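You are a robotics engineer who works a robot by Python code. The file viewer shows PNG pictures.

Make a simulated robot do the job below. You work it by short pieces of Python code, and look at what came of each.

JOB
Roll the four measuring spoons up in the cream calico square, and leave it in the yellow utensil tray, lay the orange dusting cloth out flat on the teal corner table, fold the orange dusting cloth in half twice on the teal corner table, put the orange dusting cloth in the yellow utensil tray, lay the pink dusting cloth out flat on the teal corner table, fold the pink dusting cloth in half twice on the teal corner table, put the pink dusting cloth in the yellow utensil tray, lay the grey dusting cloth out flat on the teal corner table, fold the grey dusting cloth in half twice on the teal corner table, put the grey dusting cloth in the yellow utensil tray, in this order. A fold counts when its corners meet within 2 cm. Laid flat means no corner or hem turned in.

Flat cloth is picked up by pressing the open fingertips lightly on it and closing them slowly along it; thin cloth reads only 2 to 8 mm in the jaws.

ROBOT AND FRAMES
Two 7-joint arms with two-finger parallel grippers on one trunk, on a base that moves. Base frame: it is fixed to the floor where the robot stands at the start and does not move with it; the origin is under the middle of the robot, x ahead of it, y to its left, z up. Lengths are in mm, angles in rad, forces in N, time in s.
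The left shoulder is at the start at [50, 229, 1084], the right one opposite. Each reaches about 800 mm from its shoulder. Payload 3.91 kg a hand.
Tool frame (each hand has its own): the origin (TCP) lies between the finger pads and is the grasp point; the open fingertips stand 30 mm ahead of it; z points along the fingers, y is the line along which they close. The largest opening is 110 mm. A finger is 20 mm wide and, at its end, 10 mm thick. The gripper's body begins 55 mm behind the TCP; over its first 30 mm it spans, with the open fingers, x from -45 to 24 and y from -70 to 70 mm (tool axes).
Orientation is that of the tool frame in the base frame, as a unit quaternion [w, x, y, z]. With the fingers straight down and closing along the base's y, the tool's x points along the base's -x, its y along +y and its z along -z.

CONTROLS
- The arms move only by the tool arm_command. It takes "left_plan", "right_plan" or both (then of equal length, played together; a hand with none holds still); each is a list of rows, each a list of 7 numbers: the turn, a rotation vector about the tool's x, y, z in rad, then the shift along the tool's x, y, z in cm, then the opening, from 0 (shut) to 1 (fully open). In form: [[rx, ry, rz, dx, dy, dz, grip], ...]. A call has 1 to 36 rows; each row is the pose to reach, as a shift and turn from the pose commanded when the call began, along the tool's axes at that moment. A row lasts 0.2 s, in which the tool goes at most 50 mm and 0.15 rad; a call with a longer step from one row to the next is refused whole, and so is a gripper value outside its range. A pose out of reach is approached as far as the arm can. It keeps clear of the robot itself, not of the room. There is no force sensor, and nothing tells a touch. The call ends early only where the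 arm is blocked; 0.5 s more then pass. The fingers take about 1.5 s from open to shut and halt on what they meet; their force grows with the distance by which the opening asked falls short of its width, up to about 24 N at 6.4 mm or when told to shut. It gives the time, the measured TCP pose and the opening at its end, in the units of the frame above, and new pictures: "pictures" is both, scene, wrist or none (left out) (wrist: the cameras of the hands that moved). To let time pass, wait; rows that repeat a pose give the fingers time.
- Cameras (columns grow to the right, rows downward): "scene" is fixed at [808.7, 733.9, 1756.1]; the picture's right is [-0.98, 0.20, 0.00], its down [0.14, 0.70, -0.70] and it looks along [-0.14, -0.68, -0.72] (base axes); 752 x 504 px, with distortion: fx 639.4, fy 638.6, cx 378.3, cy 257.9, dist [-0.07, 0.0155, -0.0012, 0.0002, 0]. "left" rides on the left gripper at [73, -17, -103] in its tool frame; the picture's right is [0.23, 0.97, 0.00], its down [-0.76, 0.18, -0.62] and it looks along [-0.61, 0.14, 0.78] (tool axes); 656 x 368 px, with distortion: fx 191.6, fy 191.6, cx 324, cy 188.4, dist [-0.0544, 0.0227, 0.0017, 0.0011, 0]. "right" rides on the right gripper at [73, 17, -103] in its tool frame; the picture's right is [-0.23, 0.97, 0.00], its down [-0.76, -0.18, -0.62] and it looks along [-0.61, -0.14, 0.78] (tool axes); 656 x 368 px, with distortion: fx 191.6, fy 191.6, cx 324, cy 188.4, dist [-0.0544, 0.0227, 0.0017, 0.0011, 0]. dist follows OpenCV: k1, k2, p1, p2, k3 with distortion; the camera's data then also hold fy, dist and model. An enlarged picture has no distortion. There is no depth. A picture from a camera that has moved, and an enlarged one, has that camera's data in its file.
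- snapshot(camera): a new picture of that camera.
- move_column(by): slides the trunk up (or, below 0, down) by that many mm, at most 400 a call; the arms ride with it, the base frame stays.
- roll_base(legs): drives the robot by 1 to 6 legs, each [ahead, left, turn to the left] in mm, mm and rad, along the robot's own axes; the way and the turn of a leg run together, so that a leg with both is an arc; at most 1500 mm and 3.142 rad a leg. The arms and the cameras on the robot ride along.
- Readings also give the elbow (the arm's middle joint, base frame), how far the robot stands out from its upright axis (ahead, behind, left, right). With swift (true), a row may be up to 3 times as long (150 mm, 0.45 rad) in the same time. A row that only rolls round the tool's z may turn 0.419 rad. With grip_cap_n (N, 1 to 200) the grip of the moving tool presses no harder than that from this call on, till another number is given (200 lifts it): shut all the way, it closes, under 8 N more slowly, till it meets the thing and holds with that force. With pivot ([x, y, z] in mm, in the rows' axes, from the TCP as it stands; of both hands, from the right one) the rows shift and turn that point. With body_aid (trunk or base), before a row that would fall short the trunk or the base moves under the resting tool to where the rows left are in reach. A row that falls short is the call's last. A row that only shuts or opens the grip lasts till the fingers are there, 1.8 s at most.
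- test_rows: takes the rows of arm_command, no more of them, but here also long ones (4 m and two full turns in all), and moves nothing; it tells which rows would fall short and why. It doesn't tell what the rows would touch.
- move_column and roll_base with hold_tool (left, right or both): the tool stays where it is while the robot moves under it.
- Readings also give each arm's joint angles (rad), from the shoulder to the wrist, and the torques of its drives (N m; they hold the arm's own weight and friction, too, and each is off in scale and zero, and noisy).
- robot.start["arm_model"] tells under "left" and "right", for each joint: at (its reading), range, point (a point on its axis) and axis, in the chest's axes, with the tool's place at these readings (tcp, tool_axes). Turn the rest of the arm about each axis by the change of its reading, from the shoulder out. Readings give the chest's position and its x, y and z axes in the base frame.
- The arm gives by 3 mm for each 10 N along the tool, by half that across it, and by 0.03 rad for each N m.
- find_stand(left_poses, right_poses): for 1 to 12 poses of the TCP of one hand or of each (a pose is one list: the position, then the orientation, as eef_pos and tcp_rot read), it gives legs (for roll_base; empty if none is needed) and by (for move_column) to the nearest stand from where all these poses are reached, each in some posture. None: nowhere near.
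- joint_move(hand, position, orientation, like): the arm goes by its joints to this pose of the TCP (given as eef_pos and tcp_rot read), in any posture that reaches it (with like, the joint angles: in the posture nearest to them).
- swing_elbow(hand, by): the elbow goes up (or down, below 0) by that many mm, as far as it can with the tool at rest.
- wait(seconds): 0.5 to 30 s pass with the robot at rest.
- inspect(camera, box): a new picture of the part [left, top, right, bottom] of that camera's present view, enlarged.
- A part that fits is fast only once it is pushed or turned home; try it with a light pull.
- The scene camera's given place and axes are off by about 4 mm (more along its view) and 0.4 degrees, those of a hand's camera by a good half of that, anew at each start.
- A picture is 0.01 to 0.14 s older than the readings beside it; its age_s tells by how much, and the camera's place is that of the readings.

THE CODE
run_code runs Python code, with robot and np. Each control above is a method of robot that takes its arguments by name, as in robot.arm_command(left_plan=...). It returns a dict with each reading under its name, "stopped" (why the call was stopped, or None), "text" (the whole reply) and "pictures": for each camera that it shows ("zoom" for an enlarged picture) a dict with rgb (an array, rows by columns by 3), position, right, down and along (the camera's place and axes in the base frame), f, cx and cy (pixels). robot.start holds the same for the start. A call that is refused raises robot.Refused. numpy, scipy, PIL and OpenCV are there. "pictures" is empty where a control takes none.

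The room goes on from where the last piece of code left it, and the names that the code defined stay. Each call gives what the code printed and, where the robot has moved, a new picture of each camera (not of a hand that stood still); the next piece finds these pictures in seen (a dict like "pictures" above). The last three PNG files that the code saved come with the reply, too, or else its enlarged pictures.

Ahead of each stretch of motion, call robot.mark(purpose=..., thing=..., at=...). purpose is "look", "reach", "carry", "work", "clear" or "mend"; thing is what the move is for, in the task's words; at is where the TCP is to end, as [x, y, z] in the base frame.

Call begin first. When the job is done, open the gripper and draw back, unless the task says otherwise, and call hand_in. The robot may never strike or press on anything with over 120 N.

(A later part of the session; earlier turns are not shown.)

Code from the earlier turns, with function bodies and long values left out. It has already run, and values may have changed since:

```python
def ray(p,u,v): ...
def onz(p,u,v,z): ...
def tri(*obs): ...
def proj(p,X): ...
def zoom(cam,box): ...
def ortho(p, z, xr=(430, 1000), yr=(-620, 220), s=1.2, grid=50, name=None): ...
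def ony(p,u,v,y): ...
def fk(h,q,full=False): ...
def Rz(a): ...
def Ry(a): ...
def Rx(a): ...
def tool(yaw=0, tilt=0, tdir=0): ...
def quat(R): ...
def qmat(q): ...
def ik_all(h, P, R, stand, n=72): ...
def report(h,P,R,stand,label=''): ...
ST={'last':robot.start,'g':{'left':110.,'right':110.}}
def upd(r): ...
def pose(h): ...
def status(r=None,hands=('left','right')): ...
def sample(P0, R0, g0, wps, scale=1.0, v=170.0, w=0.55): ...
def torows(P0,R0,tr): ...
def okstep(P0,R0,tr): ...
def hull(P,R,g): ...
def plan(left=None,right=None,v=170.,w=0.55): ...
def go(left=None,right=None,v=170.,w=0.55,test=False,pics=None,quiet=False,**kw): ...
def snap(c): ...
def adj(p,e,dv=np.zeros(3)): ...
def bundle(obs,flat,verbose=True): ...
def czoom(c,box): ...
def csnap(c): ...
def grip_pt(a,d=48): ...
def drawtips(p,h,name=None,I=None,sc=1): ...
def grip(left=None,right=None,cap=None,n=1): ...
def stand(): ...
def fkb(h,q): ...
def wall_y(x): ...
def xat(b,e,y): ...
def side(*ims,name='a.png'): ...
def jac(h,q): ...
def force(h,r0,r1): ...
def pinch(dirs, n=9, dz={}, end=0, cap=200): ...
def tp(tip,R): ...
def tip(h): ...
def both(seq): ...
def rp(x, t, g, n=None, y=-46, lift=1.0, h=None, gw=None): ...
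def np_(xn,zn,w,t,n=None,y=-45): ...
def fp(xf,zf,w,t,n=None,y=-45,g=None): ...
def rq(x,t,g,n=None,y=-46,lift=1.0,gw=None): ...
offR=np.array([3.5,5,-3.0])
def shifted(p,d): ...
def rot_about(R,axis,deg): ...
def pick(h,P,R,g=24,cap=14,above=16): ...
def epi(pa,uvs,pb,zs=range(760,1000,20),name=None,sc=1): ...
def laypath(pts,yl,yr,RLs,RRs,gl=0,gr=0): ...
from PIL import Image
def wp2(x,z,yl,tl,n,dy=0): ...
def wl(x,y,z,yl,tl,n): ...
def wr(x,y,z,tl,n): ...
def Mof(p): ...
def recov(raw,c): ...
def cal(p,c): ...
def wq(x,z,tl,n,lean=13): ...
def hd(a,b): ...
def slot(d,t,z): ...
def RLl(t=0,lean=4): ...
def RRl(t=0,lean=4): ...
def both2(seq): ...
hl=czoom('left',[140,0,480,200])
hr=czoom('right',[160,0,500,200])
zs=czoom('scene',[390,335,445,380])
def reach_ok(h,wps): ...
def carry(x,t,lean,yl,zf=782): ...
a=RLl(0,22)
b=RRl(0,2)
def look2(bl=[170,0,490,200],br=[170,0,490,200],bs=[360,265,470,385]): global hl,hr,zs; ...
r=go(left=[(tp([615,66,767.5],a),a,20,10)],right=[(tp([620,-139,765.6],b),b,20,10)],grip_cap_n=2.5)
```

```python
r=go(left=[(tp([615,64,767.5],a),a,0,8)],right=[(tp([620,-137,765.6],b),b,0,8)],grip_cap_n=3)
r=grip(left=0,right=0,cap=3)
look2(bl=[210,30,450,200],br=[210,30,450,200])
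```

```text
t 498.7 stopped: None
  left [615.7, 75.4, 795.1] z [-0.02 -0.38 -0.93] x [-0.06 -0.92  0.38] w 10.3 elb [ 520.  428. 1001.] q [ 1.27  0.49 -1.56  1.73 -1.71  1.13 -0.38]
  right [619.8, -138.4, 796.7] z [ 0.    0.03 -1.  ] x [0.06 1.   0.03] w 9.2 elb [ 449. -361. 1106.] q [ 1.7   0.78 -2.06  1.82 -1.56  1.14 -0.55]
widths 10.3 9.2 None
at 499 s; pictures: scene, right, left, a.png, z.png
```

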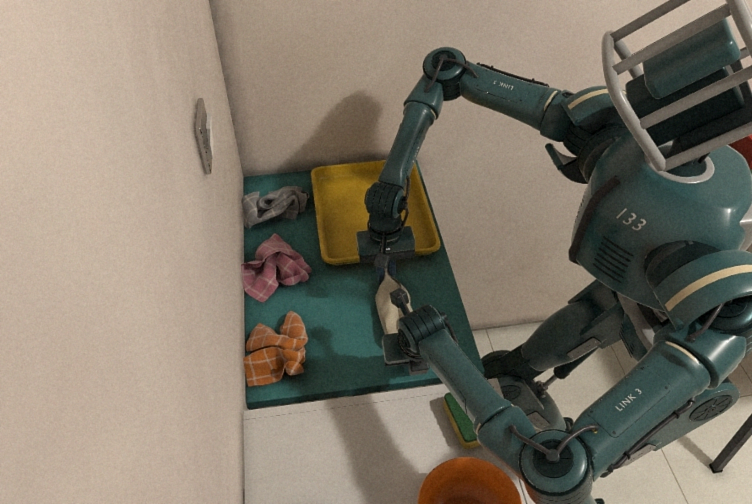

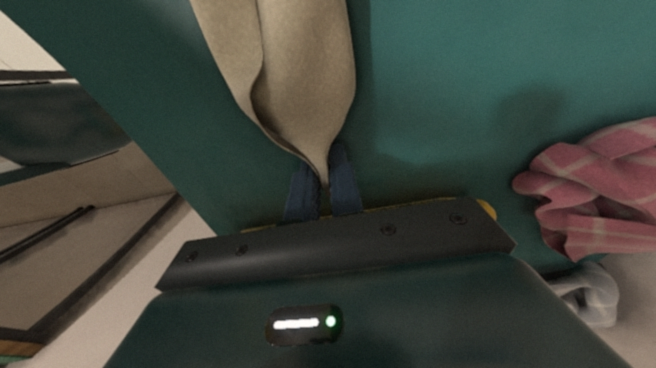

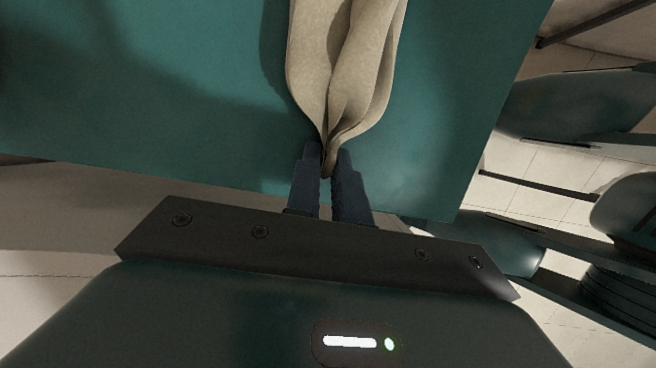

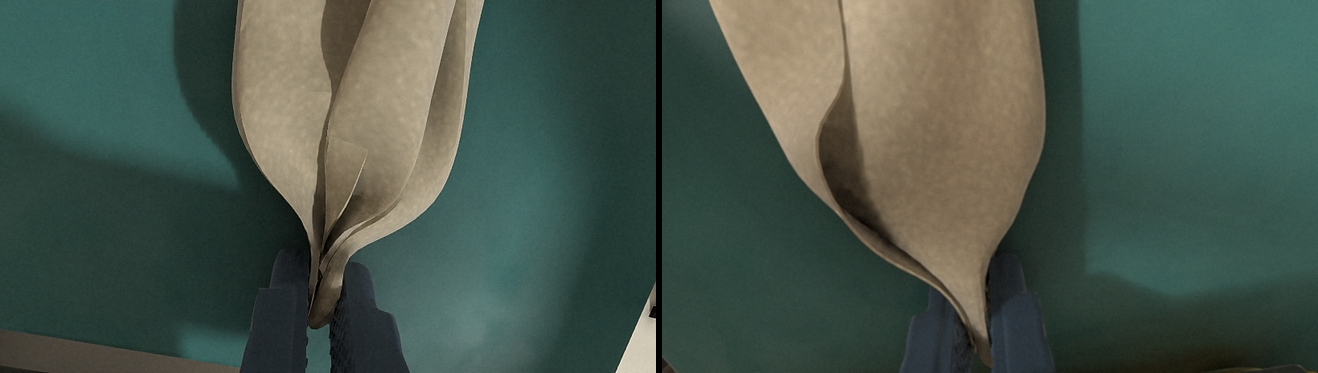

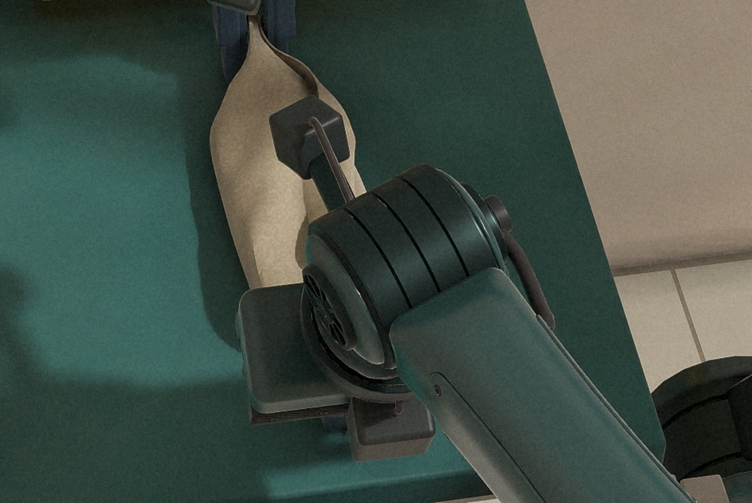

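```python
robot.mark(purpose='carry',thing='rolled calico square with the four measuring spoons',at=[545,-330,800])
r=go(left=[(tp([615,63,780],a),a,0,3),(tp([613,56,812],a),a,0,3)],right=[(tp([620,-136,780],b),b,0,3),(tp([617,-141,812],b),b,0,3)])
look2(bl=[190,0,470,200],br=[190,0,470,200])
```

```text
t 500.9 stopped: None
  left [613.7, 66.4, 839.3] z [-0.02 -0.37 -0.93] x [-0.05 -0.93  0.37] w 6.9 elb [ 527.  424. 1021.] q [ 1.34  0.48 -1.51  1.77 -1.66  1.2  -0.32]
  right [617.0, -142.0, 840.4] z [-0.    0.04 -1.  ] x [0.06 1.   0.04] w 3.9 elb [ 436. -371. 1123.] q [ 1.78  0.83 -2.01  1.86 -1.49  1.23 -0.56]
at 501 s; pictures: scene, right, left, a.png, z.png
```

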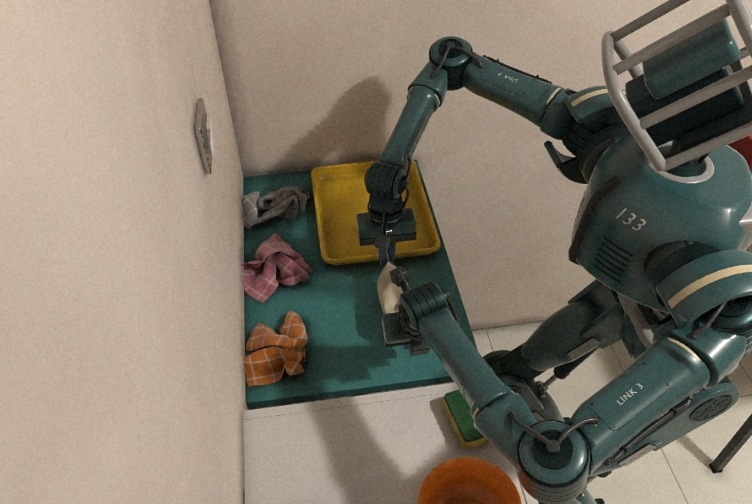

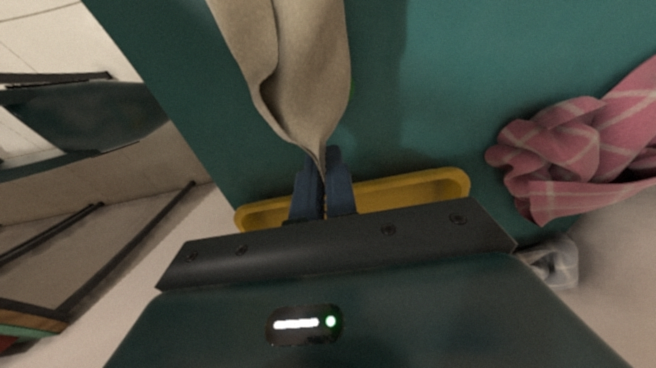

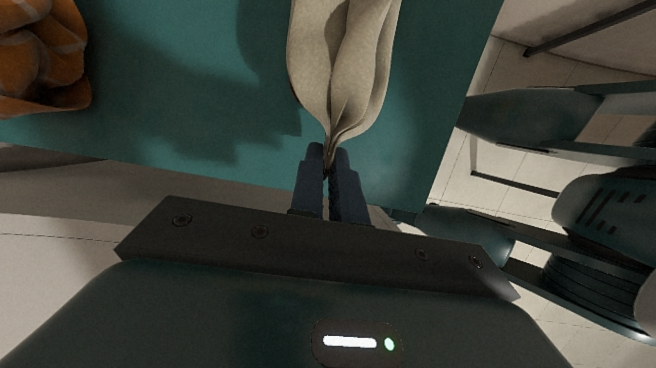

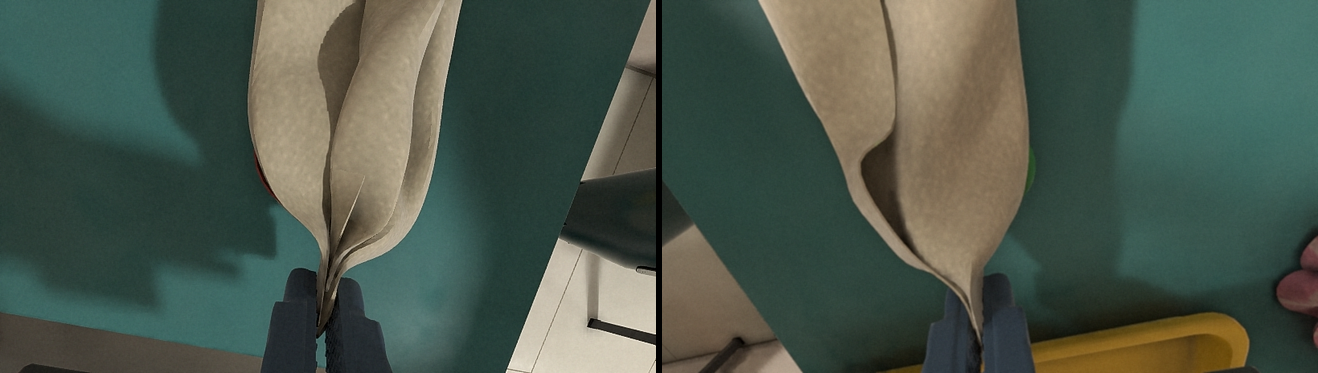

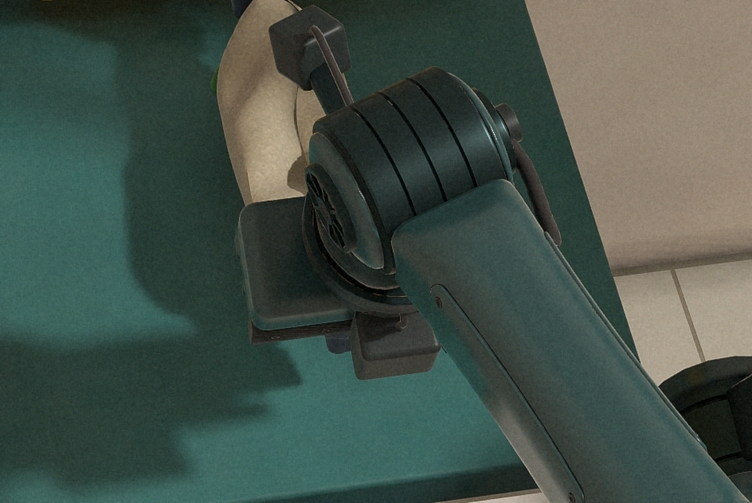

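```python
x,t,lean,yl=552,25,34,-237
a1=RLl(t*.4,26);a2=RLl(t,lean);b1=RRl(t*.4,2);b2=RRl(t,2)
L=[(tp([600,-40,826],a1),a1,0,3),(tp([572,-170,826],a2),a2,0,4),(tp([x+6,yl+2,808],a2),a2,0,3),(tp([x+5,yl,783],a2),a2,0,3)]
Rr=[(tp([600,-235,826],b1),b1,0,3),(tp([568,-364,824],b2),b2,0,4),(tp([x,yl+2-194,802],b2),b2,0,3),(tp([x-2,yl-194,776],b2),b2,0,3)]
r=go(left=L,right=Rr)
look2(bl=[190,0,470,200],br=[190,0,470,200],bs=[330,150,450,275])
```

```text
t 503.9 stopped: None
  left [547.7, -219.0, 805.0] z [ 0.32 -0.58 -0.75] x [-0.28 -0.82  0.5 ] w 6.7 elb [509. 189. 977.] q [ 1.2  -0.3  -1.68  1.33 -2.42  0.95  0.12]
  right [538.3, -431.3, 804.1] z [ 0.42  0.01 -0.91] x [0.04 1.   0.03] w 3.9 elb [ 170. -450. 1060.] q [ 1.87  1.78 -2.17  1.91 -1.79  0.87 -1.36]
at 504 s; pictures: scene, right, left, a.png, z.png
```

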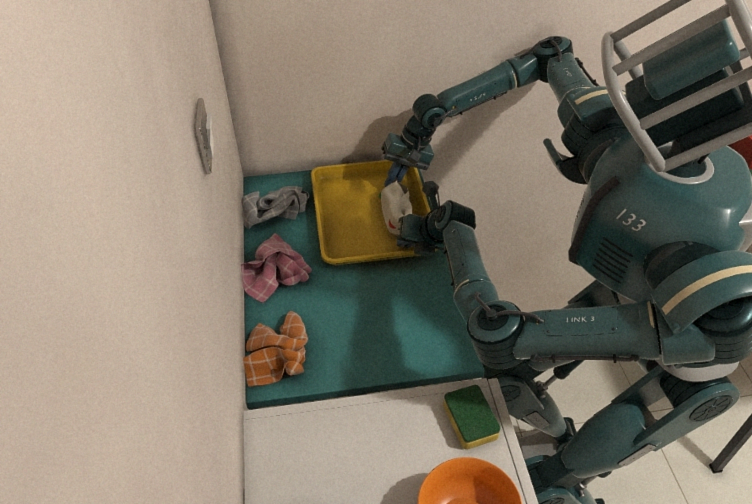

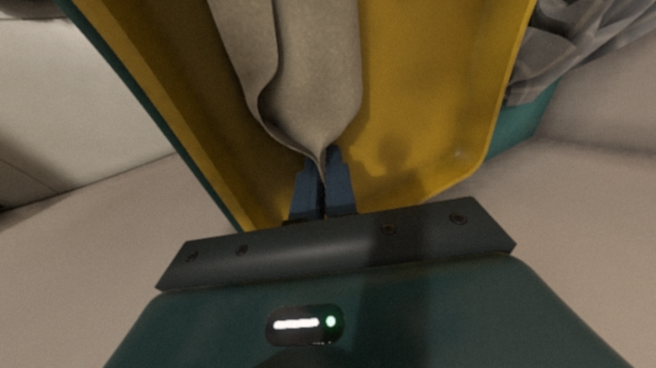

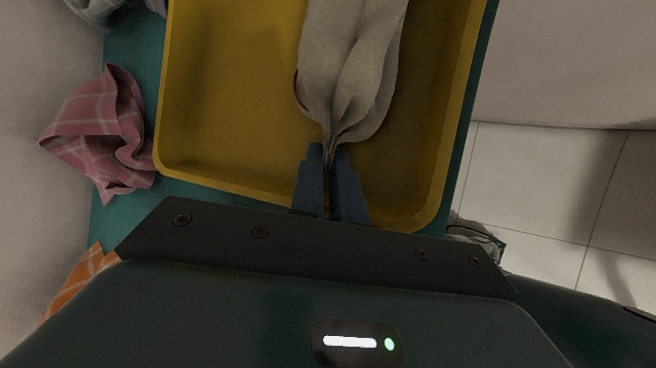

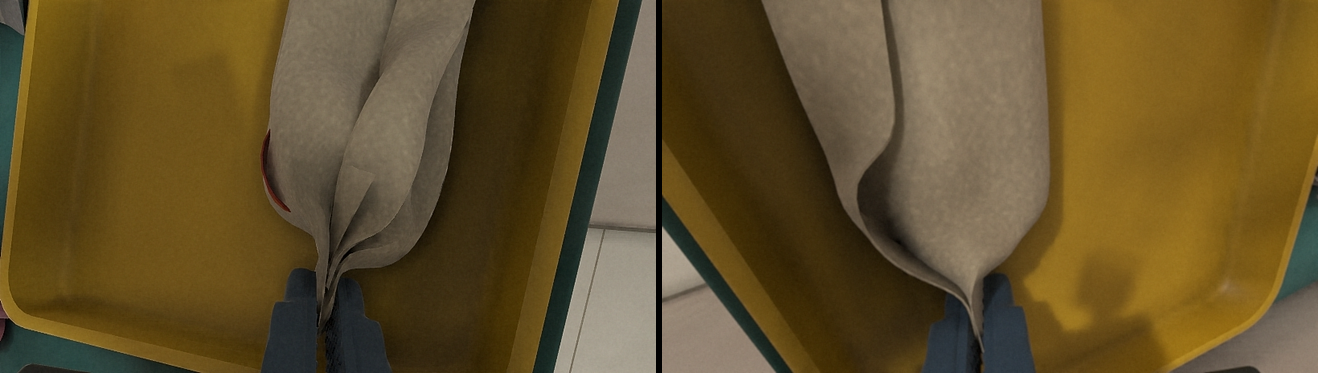

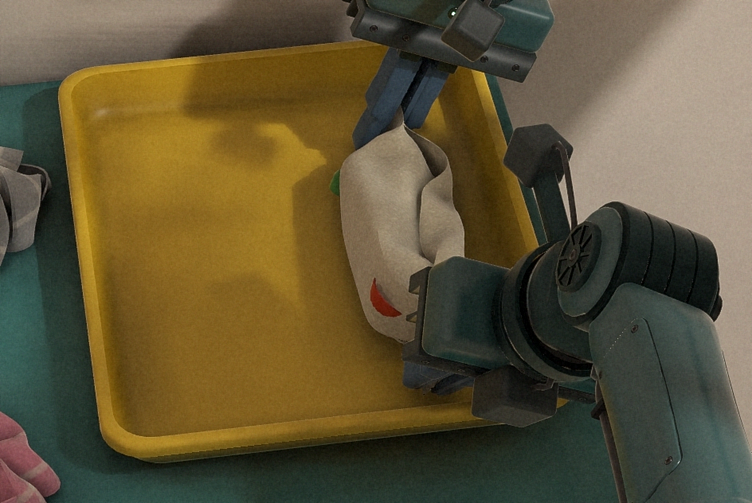

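```python
robot.mark(purpose='clear',thing='rolled calico square',at=[540,-60,900])
TLn=tip('left');TRn=tip('right')
a3=RLl(10,28);b3=RRl(10,2)
L=[(tp(TLn+[0,0,1],a2),a2,26,4),(tp(TLn+[0,0,1],a2)-32*a2[:,2]+[0,0,6],a2,30,3),(tp([548,-150,850],a3),a3,34,4),([520,60,930],tool(80,12,-90),36,6),([480,220,985],tool(70),36,5)]
Rr=[(tp(TRn,b2),b2,0,7),(tp(TRn+[-1,-15,0],b2),b2,0,3),(tp(TRn+[-1,-15,3],b2),b2,24,4),(tp(TRn+[-4,-38,40],b3),b3,30,4),([570,-440,900],RRl(0,2),36,5)]
r=go(left=L,right=Rr,grip_cap_n=3)
hr=czoom('right',[170,0,490,200]);Image.fromarray(hr['rgb']).save('a.png')
zs=czoom('scene',[350,160,450,265]);Image.fromarray(zs['rgb']).save('z.png')
```

```text
t 509.2 stopped: None
  left [479.0, 219.2, 984.7] z [-0. -0. -1.] x [-0.34 -0.94  0.  ] w 35.9 elb [ 480.  513. 1110.] q [ 1.66  0.81 -1.28  2.36 -1.27  1.77 -0.28]
  right [568.9, -439.9, 899.4] z [ 0.01  0.04 -1.  ] x [0.06 1.   0.04] w 35.6 elb [ 267. -453. 1096.] q [ 1.95  1.45 -1.97  1.59 -1.49  1.53 -1.43]
at 509 s; pictures: scene, right, left, a.png, z.png
```

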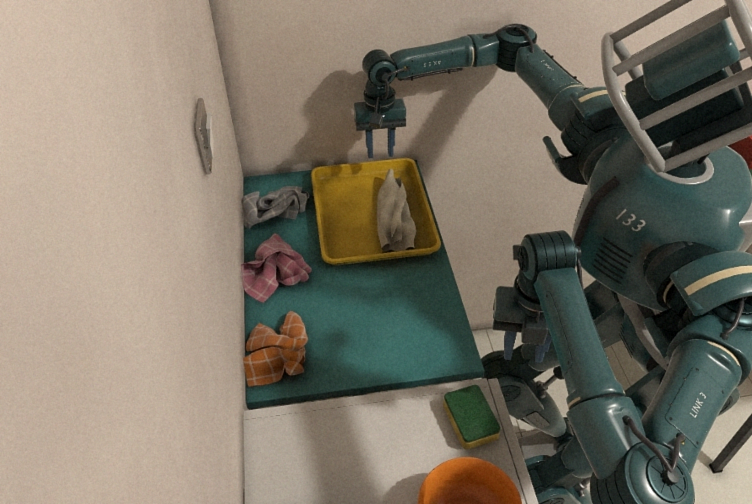

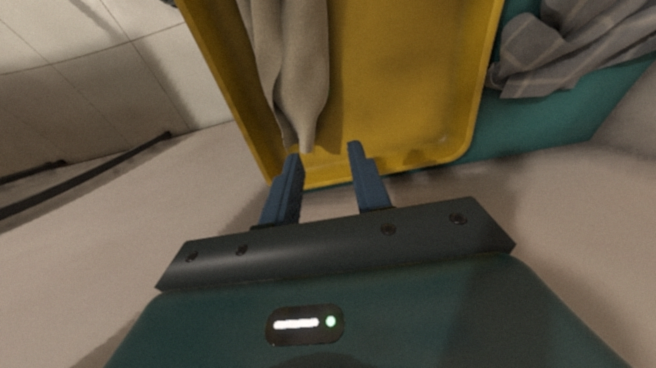

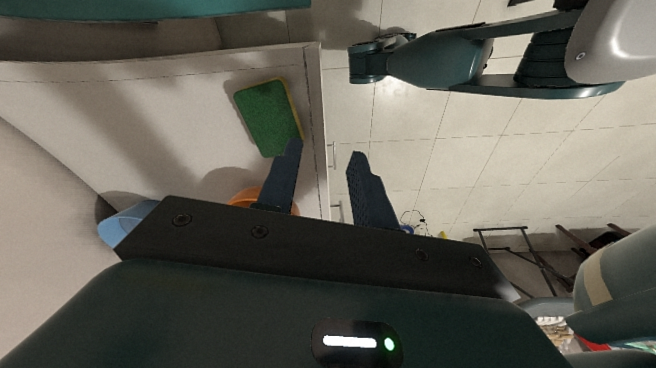

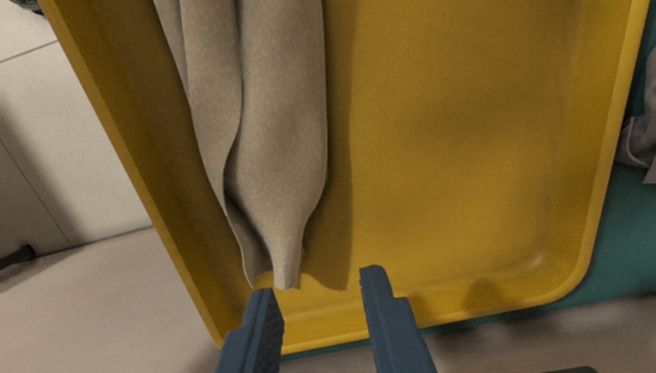

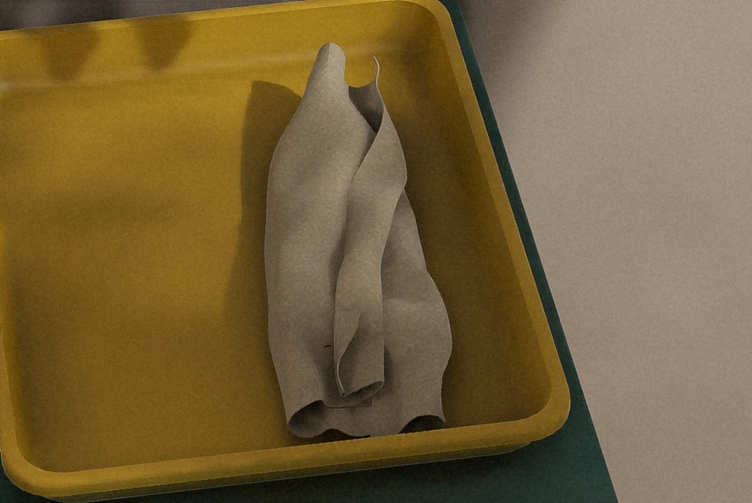

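```python
hr=czoom('right',[225,0,385,165]);Image.fromarray(hr['rgb']).save('a.png')
zs=czoom('scene',[368,205,428,258]);zs2=czoom('scene',[368,162,428,215]);side(zs['rgb'],zs2['rgb'],name='z.png')
side(ortho(hr,795,(490,620),(-500,-300),3.5,grid=10),name='b.png')
```

```text
at 509 s; pictures: a.png, z.png, b.png
```

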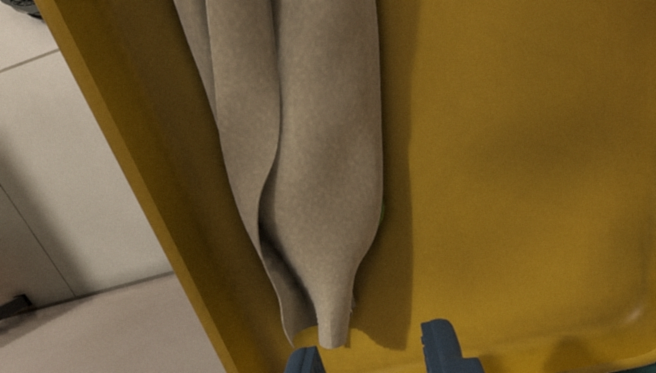

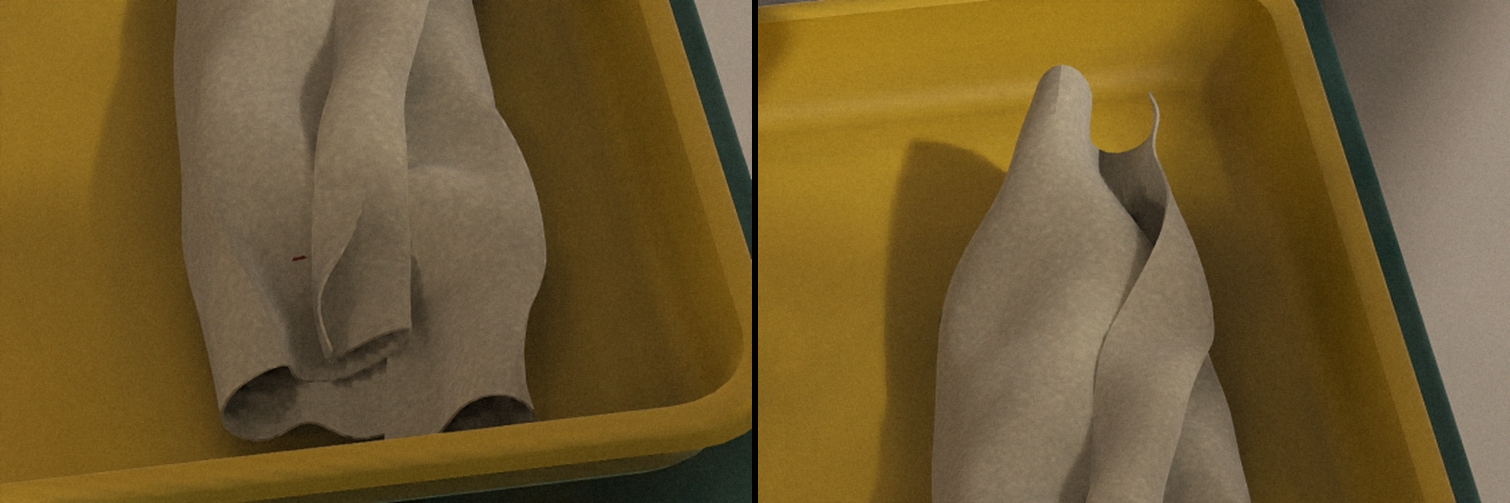

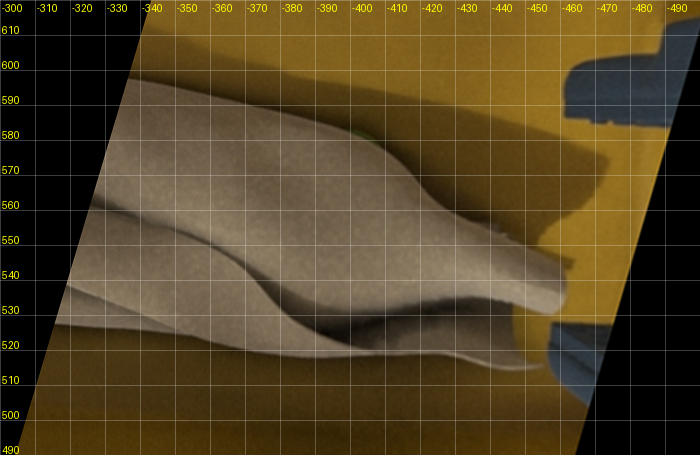

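```python
for z in (790,800,810): print(z,[onz(zs,*uv,z).round() for uv in [(330,358),(318,300),(360,205),(410,328),(545,255),(185,240)]])
robot.mark(purpose='mend',thing='hem of the rolled calico square',at=[562,-248,835])
r=go(right=[([566,-350,895],RRl(0,0),30,3),([563,-255,872],RRl(0,0),24,4)])
hr=czoom('right',[240,30,420,170]);Image.fromarray(hr['rgb']).save('a.png')
ortho(hr,797,(490,620),(-330,-190),4.5,grid=10,name='b.png')
```

```text
790 [array([ 579., -230.,  790.]), array([ 578., -250.,  790.]), array([ 561., -279.,  790.]), array([ 559., -236.,  790.]), array([ 523., -254.,  790.]), array([ 604., -276.,  790.])]
800 [array([ 582., -220.,  800.]), array([ 580., -240.,  800.]), array([ 564., -269.,  800.]), array([ 562., -226.,  800.]), array([ 526., -243.,  800.]), array([ 606., -265.,  800.])]
810 [array([ 584., -211.,  810.]), array([ 583., -229.,  810.]), array([ 566., -258.,  810.]), array([ 564., -216.,  810.]), array([ 529., -233.,  810.]), array([ 608., -255.,  810.])]
t 511.1 stopped: None
  right [563.0, -254.6, 871.6] z [-0. -0. -1.] x [ 0.06  1.   -0.  ] w 22.8 elb [ 330. -437. 1112.] q [ 1.86  1.24 -1.99  2.03 -1.55  1.4  -0.78]
at 511 s; pictures: scene, right, a.png, b.png
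```

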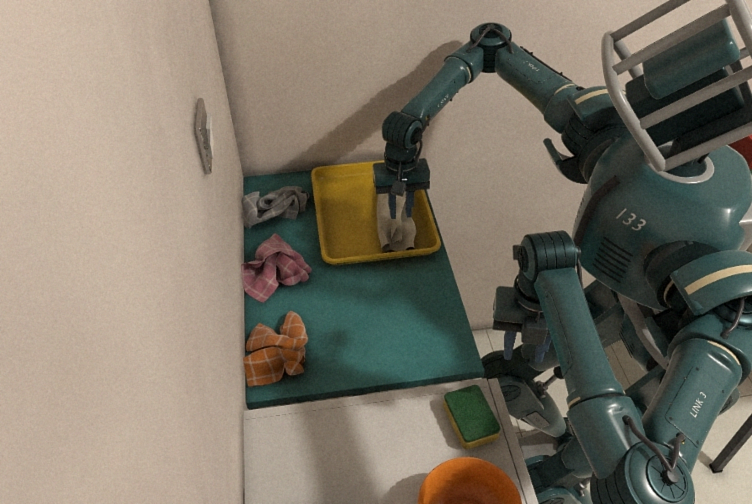

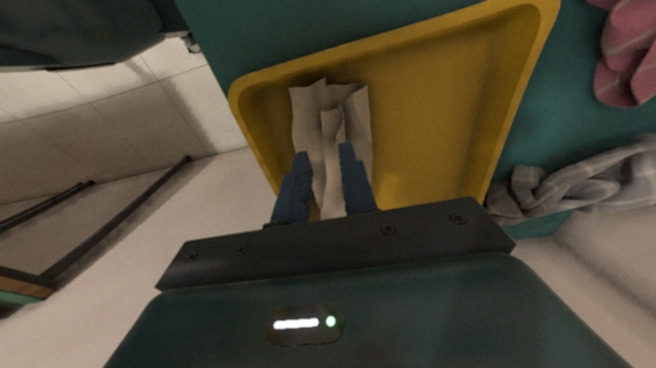

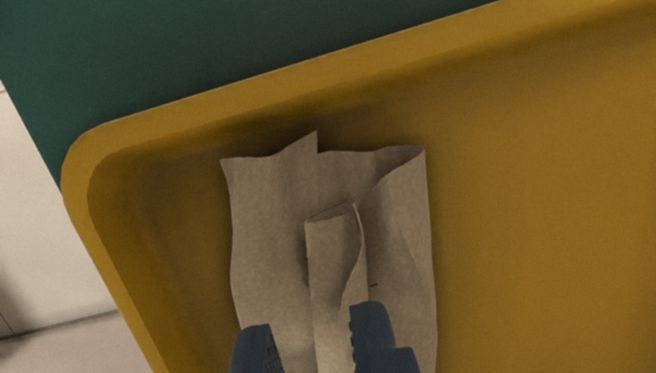

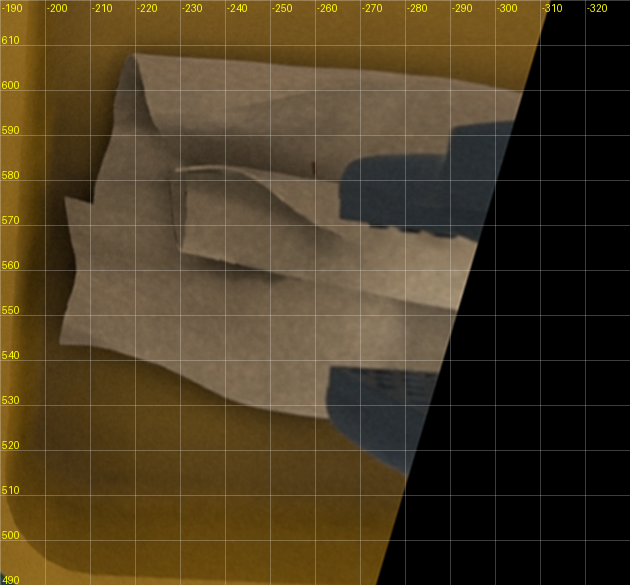

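```python
zsS=shifted(zs,offR) if False else None
print(tri((zs,330,358),(shifted(hr,-offR),354,203)),tri((zs,410,328),(shifted(hr,-offR),305,220)))
Rv=RRl(0,0)
robot.mark(purpose='mend',thing='hem of the rolled calico square',at=[581,-237,813])
r=go(right=[(tp([580,-238,812],Rv),Rv,22,3),(tp([581,-237,783],Rv),Rv,22,4)])
r=go(right=[(tp([581,-237,783.5],Rv),Rv,0,5)],grip_cap_n=4,quiet=True);grip(right=0,cap=4)
hr=czoom('right',[240,70,420,200]);Image.fromarray(hr['rgb']).save('a.png')
zs3=czoom('scene',[368,205,428,258]);Image.fromarray(zs3['rgb']).save('z.png')
```

```text
(array([ 578.30874632, -238.51427043,  782.22295068]), [0.8, 0.8]) (array([ 559.61968062, -237.36980295,  789.05140787]), [0.6, 0.6])
t 513.3 stopped: None
  right [581.6, -237.7, 812.6] z [-0.  0. -1.] x [0.06 1.   0.  ] w 19.8 elb [ 365. -423. 1098.] q [ 1.71  1.12 -2.02  1.94 -1.63  1.25 -0.74]
widths 35.9 1.8 None
at 516 s; pictures: scene, right, a.png, z.png
```

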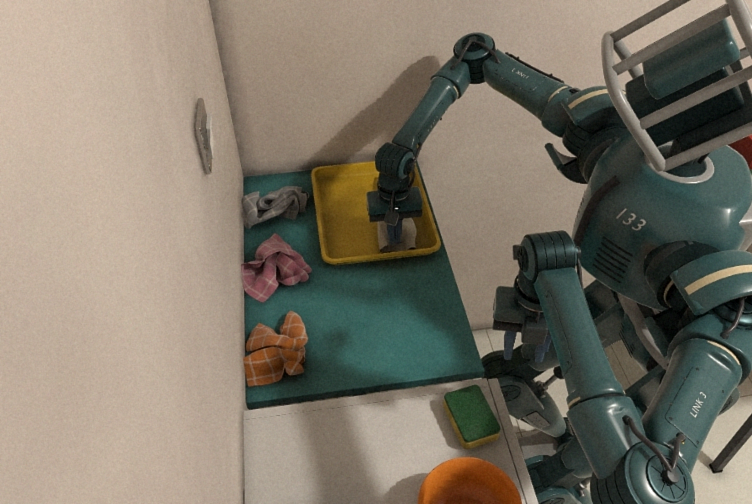

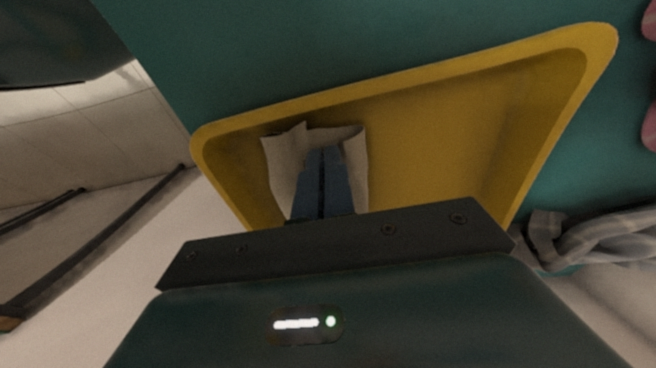

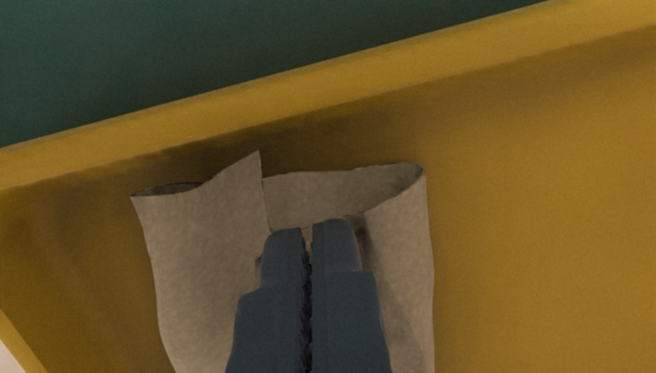

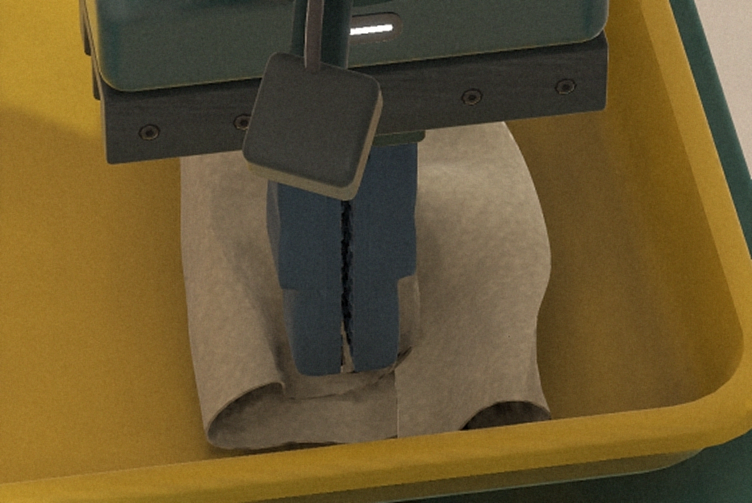

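```python
R1=RRl(10,0);R2=RRl(18,0)
robot.mark(purpose='mend',thing='hem of the rolled calico square',at=[515,-232,830])
r=go(right=[(tp([572,-235,806],Rv),Rv,0,3),(tp([548,-232,816],R1),R1,0,3),(tp([524,-230,805],R2),R2,0,4)])
hr=czoom('right',[240,70,440,215]);Image.fromarray(hr['rgb']).save('a.png')
zs3=czoom('scene',[360,160,450,262]);Image.fromarray(zs3['rgb']).save('z.png')
```

```text
t 518.6 stopped: None
  right [515.0, -229.8, 833.1] z [ 0.31 -0.02 -0.95] x [ 0.06  1.   -0.  ] w 1.8 elb [ 273. -453. 1088.] q [ 1.72  1.44 -2.05  2.41 -2.09  1.18 -0.47]
at 519 s; pictures: scene, right, a.png, z.png
```

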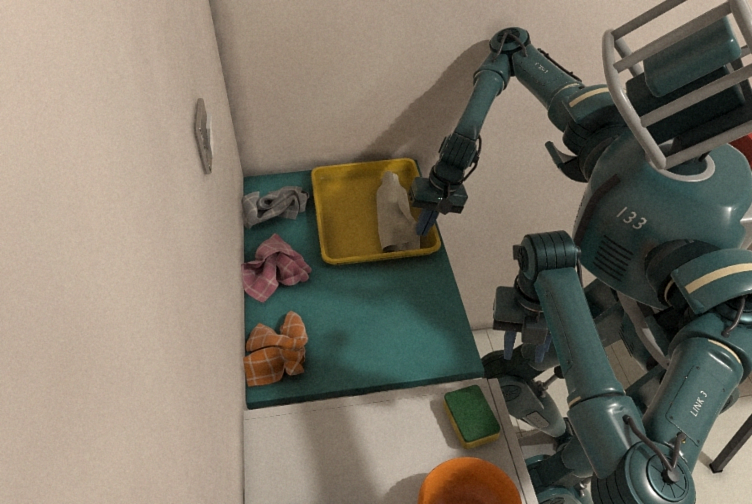

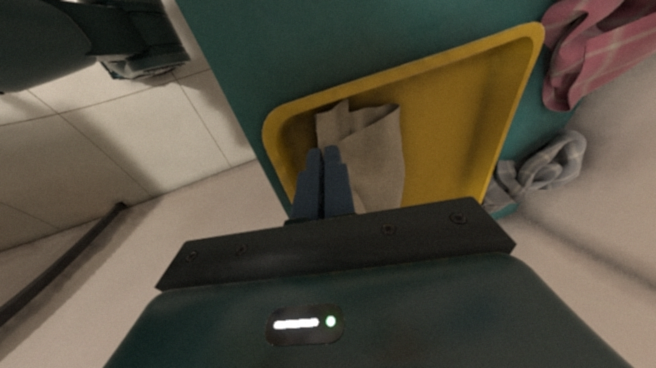

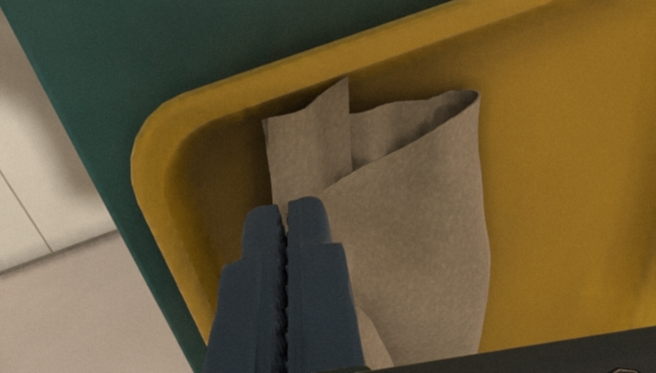

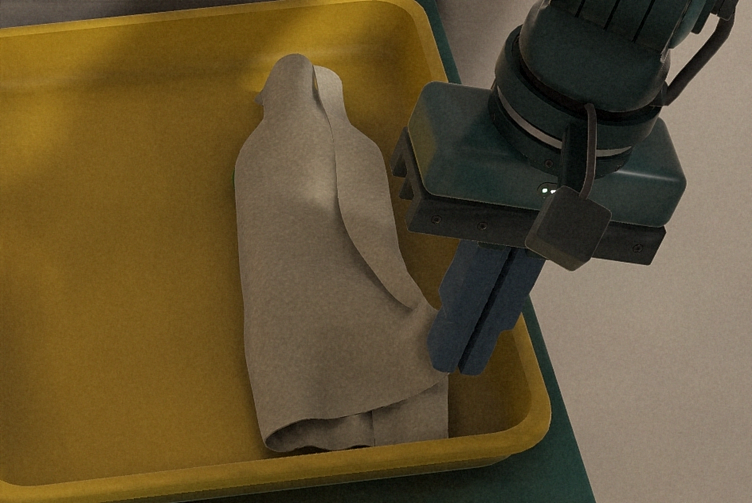

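```python
R3=RRl(6,0)
r=go(right=[(tp([513,-228,794],R1),R1,0,3),(tp([510,-227,778],R3),R3,0,3),(tp([520,-227,773],R1),R1,0,3)])
hr=czoom('right',[240,70,440,215]);Image.fromarray(hr['rgb']).save('a.png')
zs3=czoom('scene',[360,160,450,262]);Image.fromarray(zs3['rgb']).save('z.png')
```

```text
t 520.8 stopped: None
  right [514.3, -225.9, 803.3] z [ 0.17 -0.01 -0.99] x [ 0.06  1.   -0.  ] w 1.8 elb [ 304. -446. 1087.] q [ 1.66  1.33 -2.06  2.3  -1.99  1.18 -0.49]
at 521 s; pictures: scene, right, a.png, z.png
```

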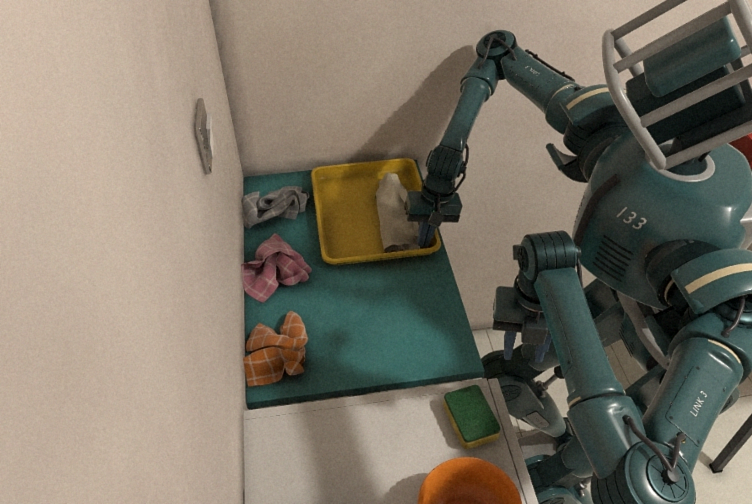

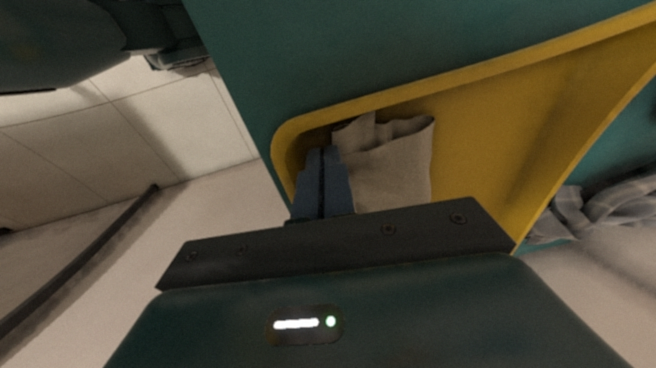

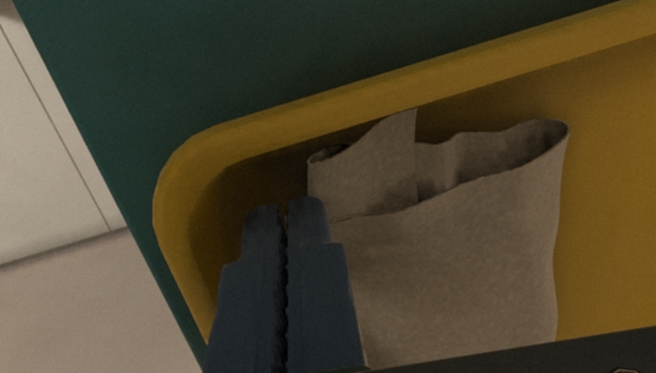

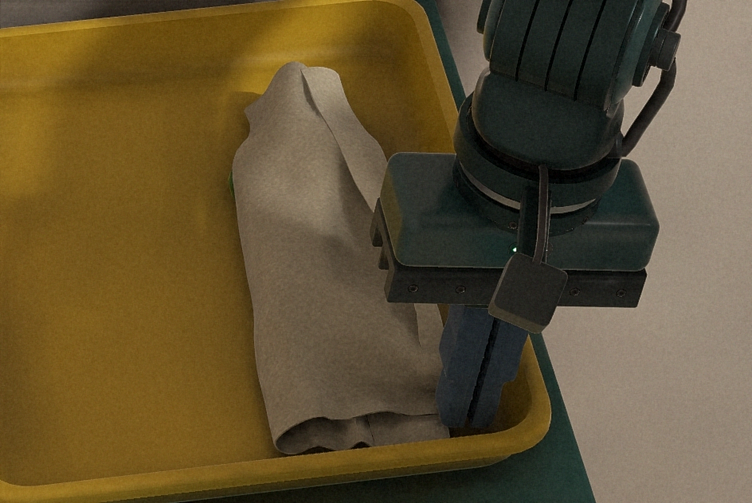

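```python
robot.mark(purpose='mend',thing='cream calico square (roll too loose)',at=[730,-260,880])
r=go(right=[(tp([514,-227,800],R3),R3,0,3),(tp([555,-230,845],Rv),Rv,0,3),(tp([625,-238,858],RRl(-8,0)),RRl(-8,0),0,3),(tp([690,-248,840],RRl(-12,0)),RRl(-12,0),0,3),(tp([735,-262,850],RRl(-12,0)),RRl(-12,0),0,4)],grip_cap_n=6)
zs3=czoom('scene',[310,150,450,270]);Image.fromarray(zs3['rgb']).save('z.png')
```

```text
t 524.7 stopped: None
  right [740.8, -262.4, 880.3] z [-0.2   0.02 -0.98] x [0.05 1.   0.  ] w 1.8 elb [ 485. -314. 1109.] q [ 1.69  0.59 -1.92  0.9  -1.25  1.61 -1.29]
at 525 s; pictures: scene, right, z.png
```

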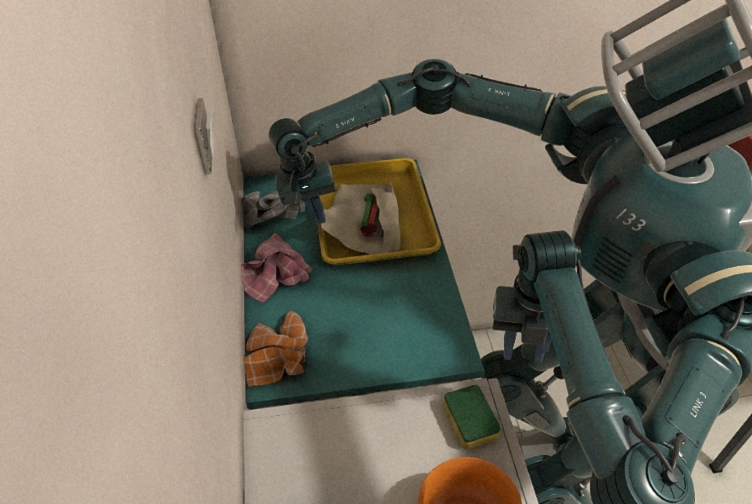

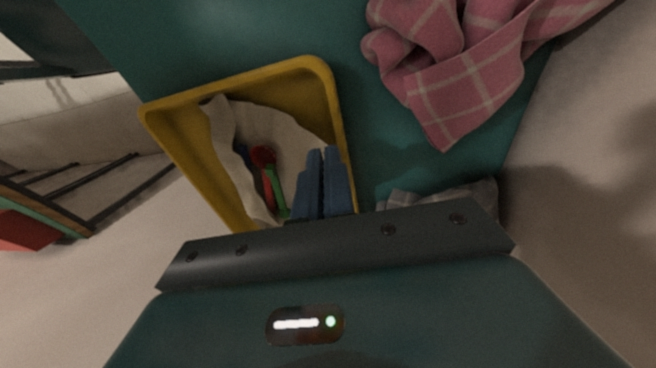

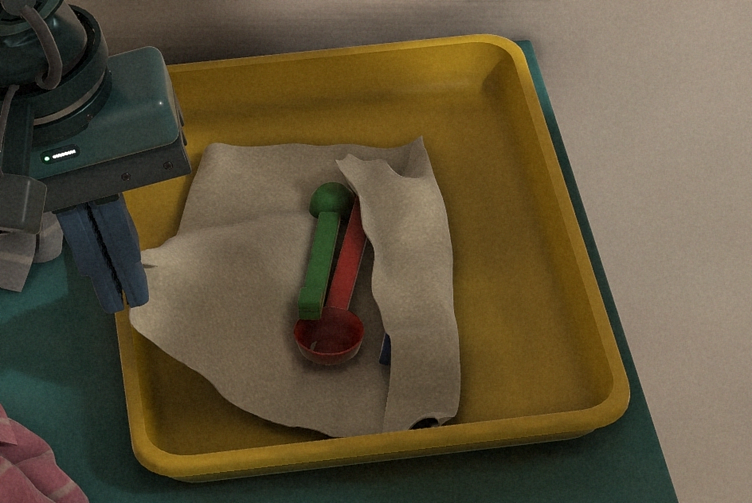

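```python
r=go(right=[(tp([715,-280,905],RRl(-6,0)),RRl(-6,0),0,4),(tp([680,-300,965],Rv),Rv,0,5)])
zs3=czoom('scene',[310,130,450,270]);Image.fromarray(zs3['rgb']).save('z.png')
hr=czoom('right',[190,60,400,220]);Image.fromarray(hr['rgb']).save('a.png')
```

```text
t 527.0 stopped: None
  right [681.0, -299.4, 994.9] z [-0.01 -0.   -1.  ] x [ 0.06  1.   -0.  ] w 1.8 elb [ 397. -393. 1161.] q [ 2.01  0.94 -1.91  1.4  -1.32  1.64 -1.13]
at 527 s; pictures: scene, right, z.png, a.png
```

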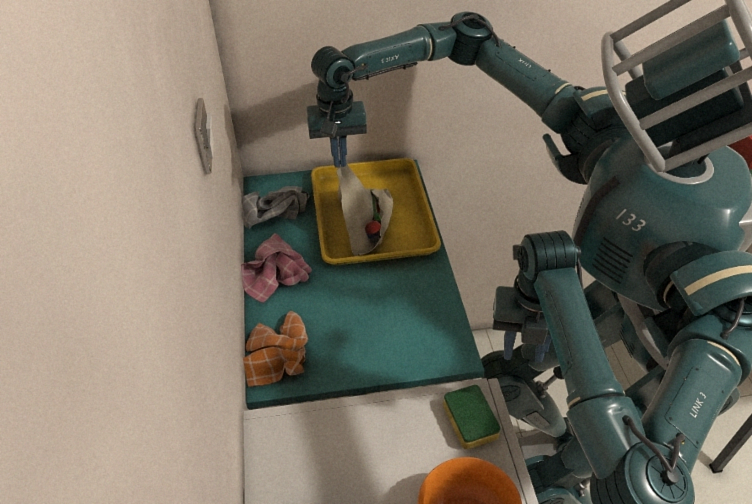

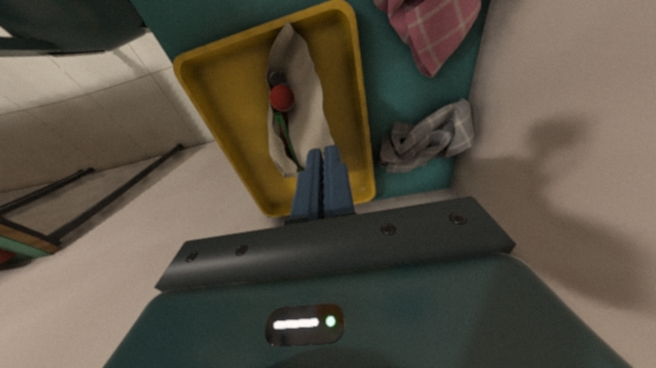

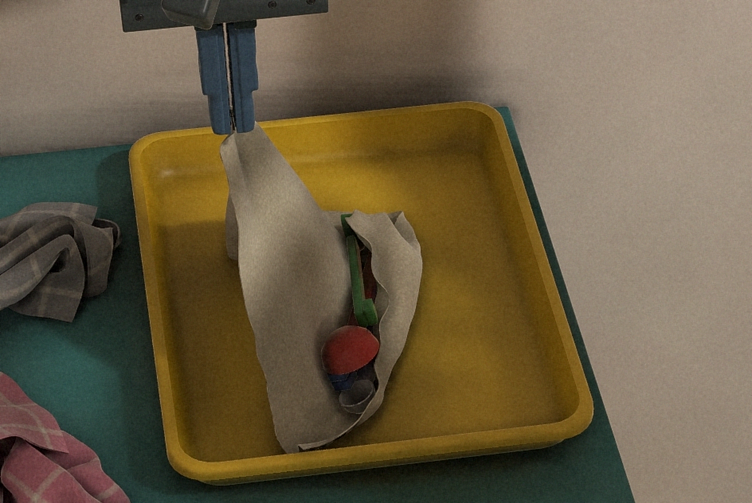

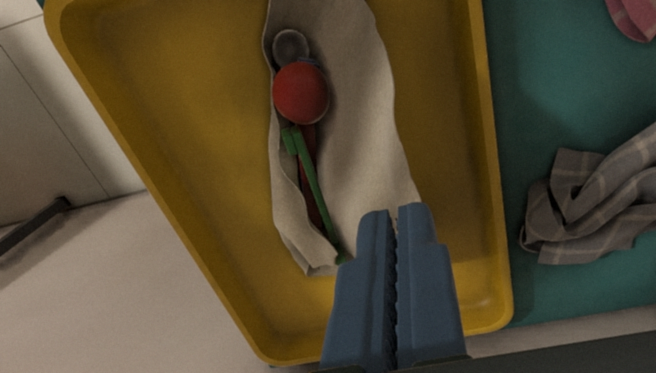

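```python
r=go(right=[(tp([684,-300,1005],Rv),Rv,0,5),(tp([690,-295,1045],RRl(6,0)),RRl(6,0),0,5)])
zs3=czoom('scene',[310,110,450,270]);Image.fromarray(zs3['rgb']).save('z.png')
hr=czoom('right',[190,60,400,220]);Image.fromarray(hr['rgb']).save('a.png')
```

```text
t 529.8 stopped: None
  right [686.3, -294.0, 1075.1] z [ 0.11 -0.01 -0.99] x [0.06 1.   0.  ] w 1.8 elb [ 391. -388. 1186.] q [ 2.12  0.92 -1.83  1.37 -1.34  1.72 -1.13]
at 530 s; pictures: scene, right, z.png, a.png
```

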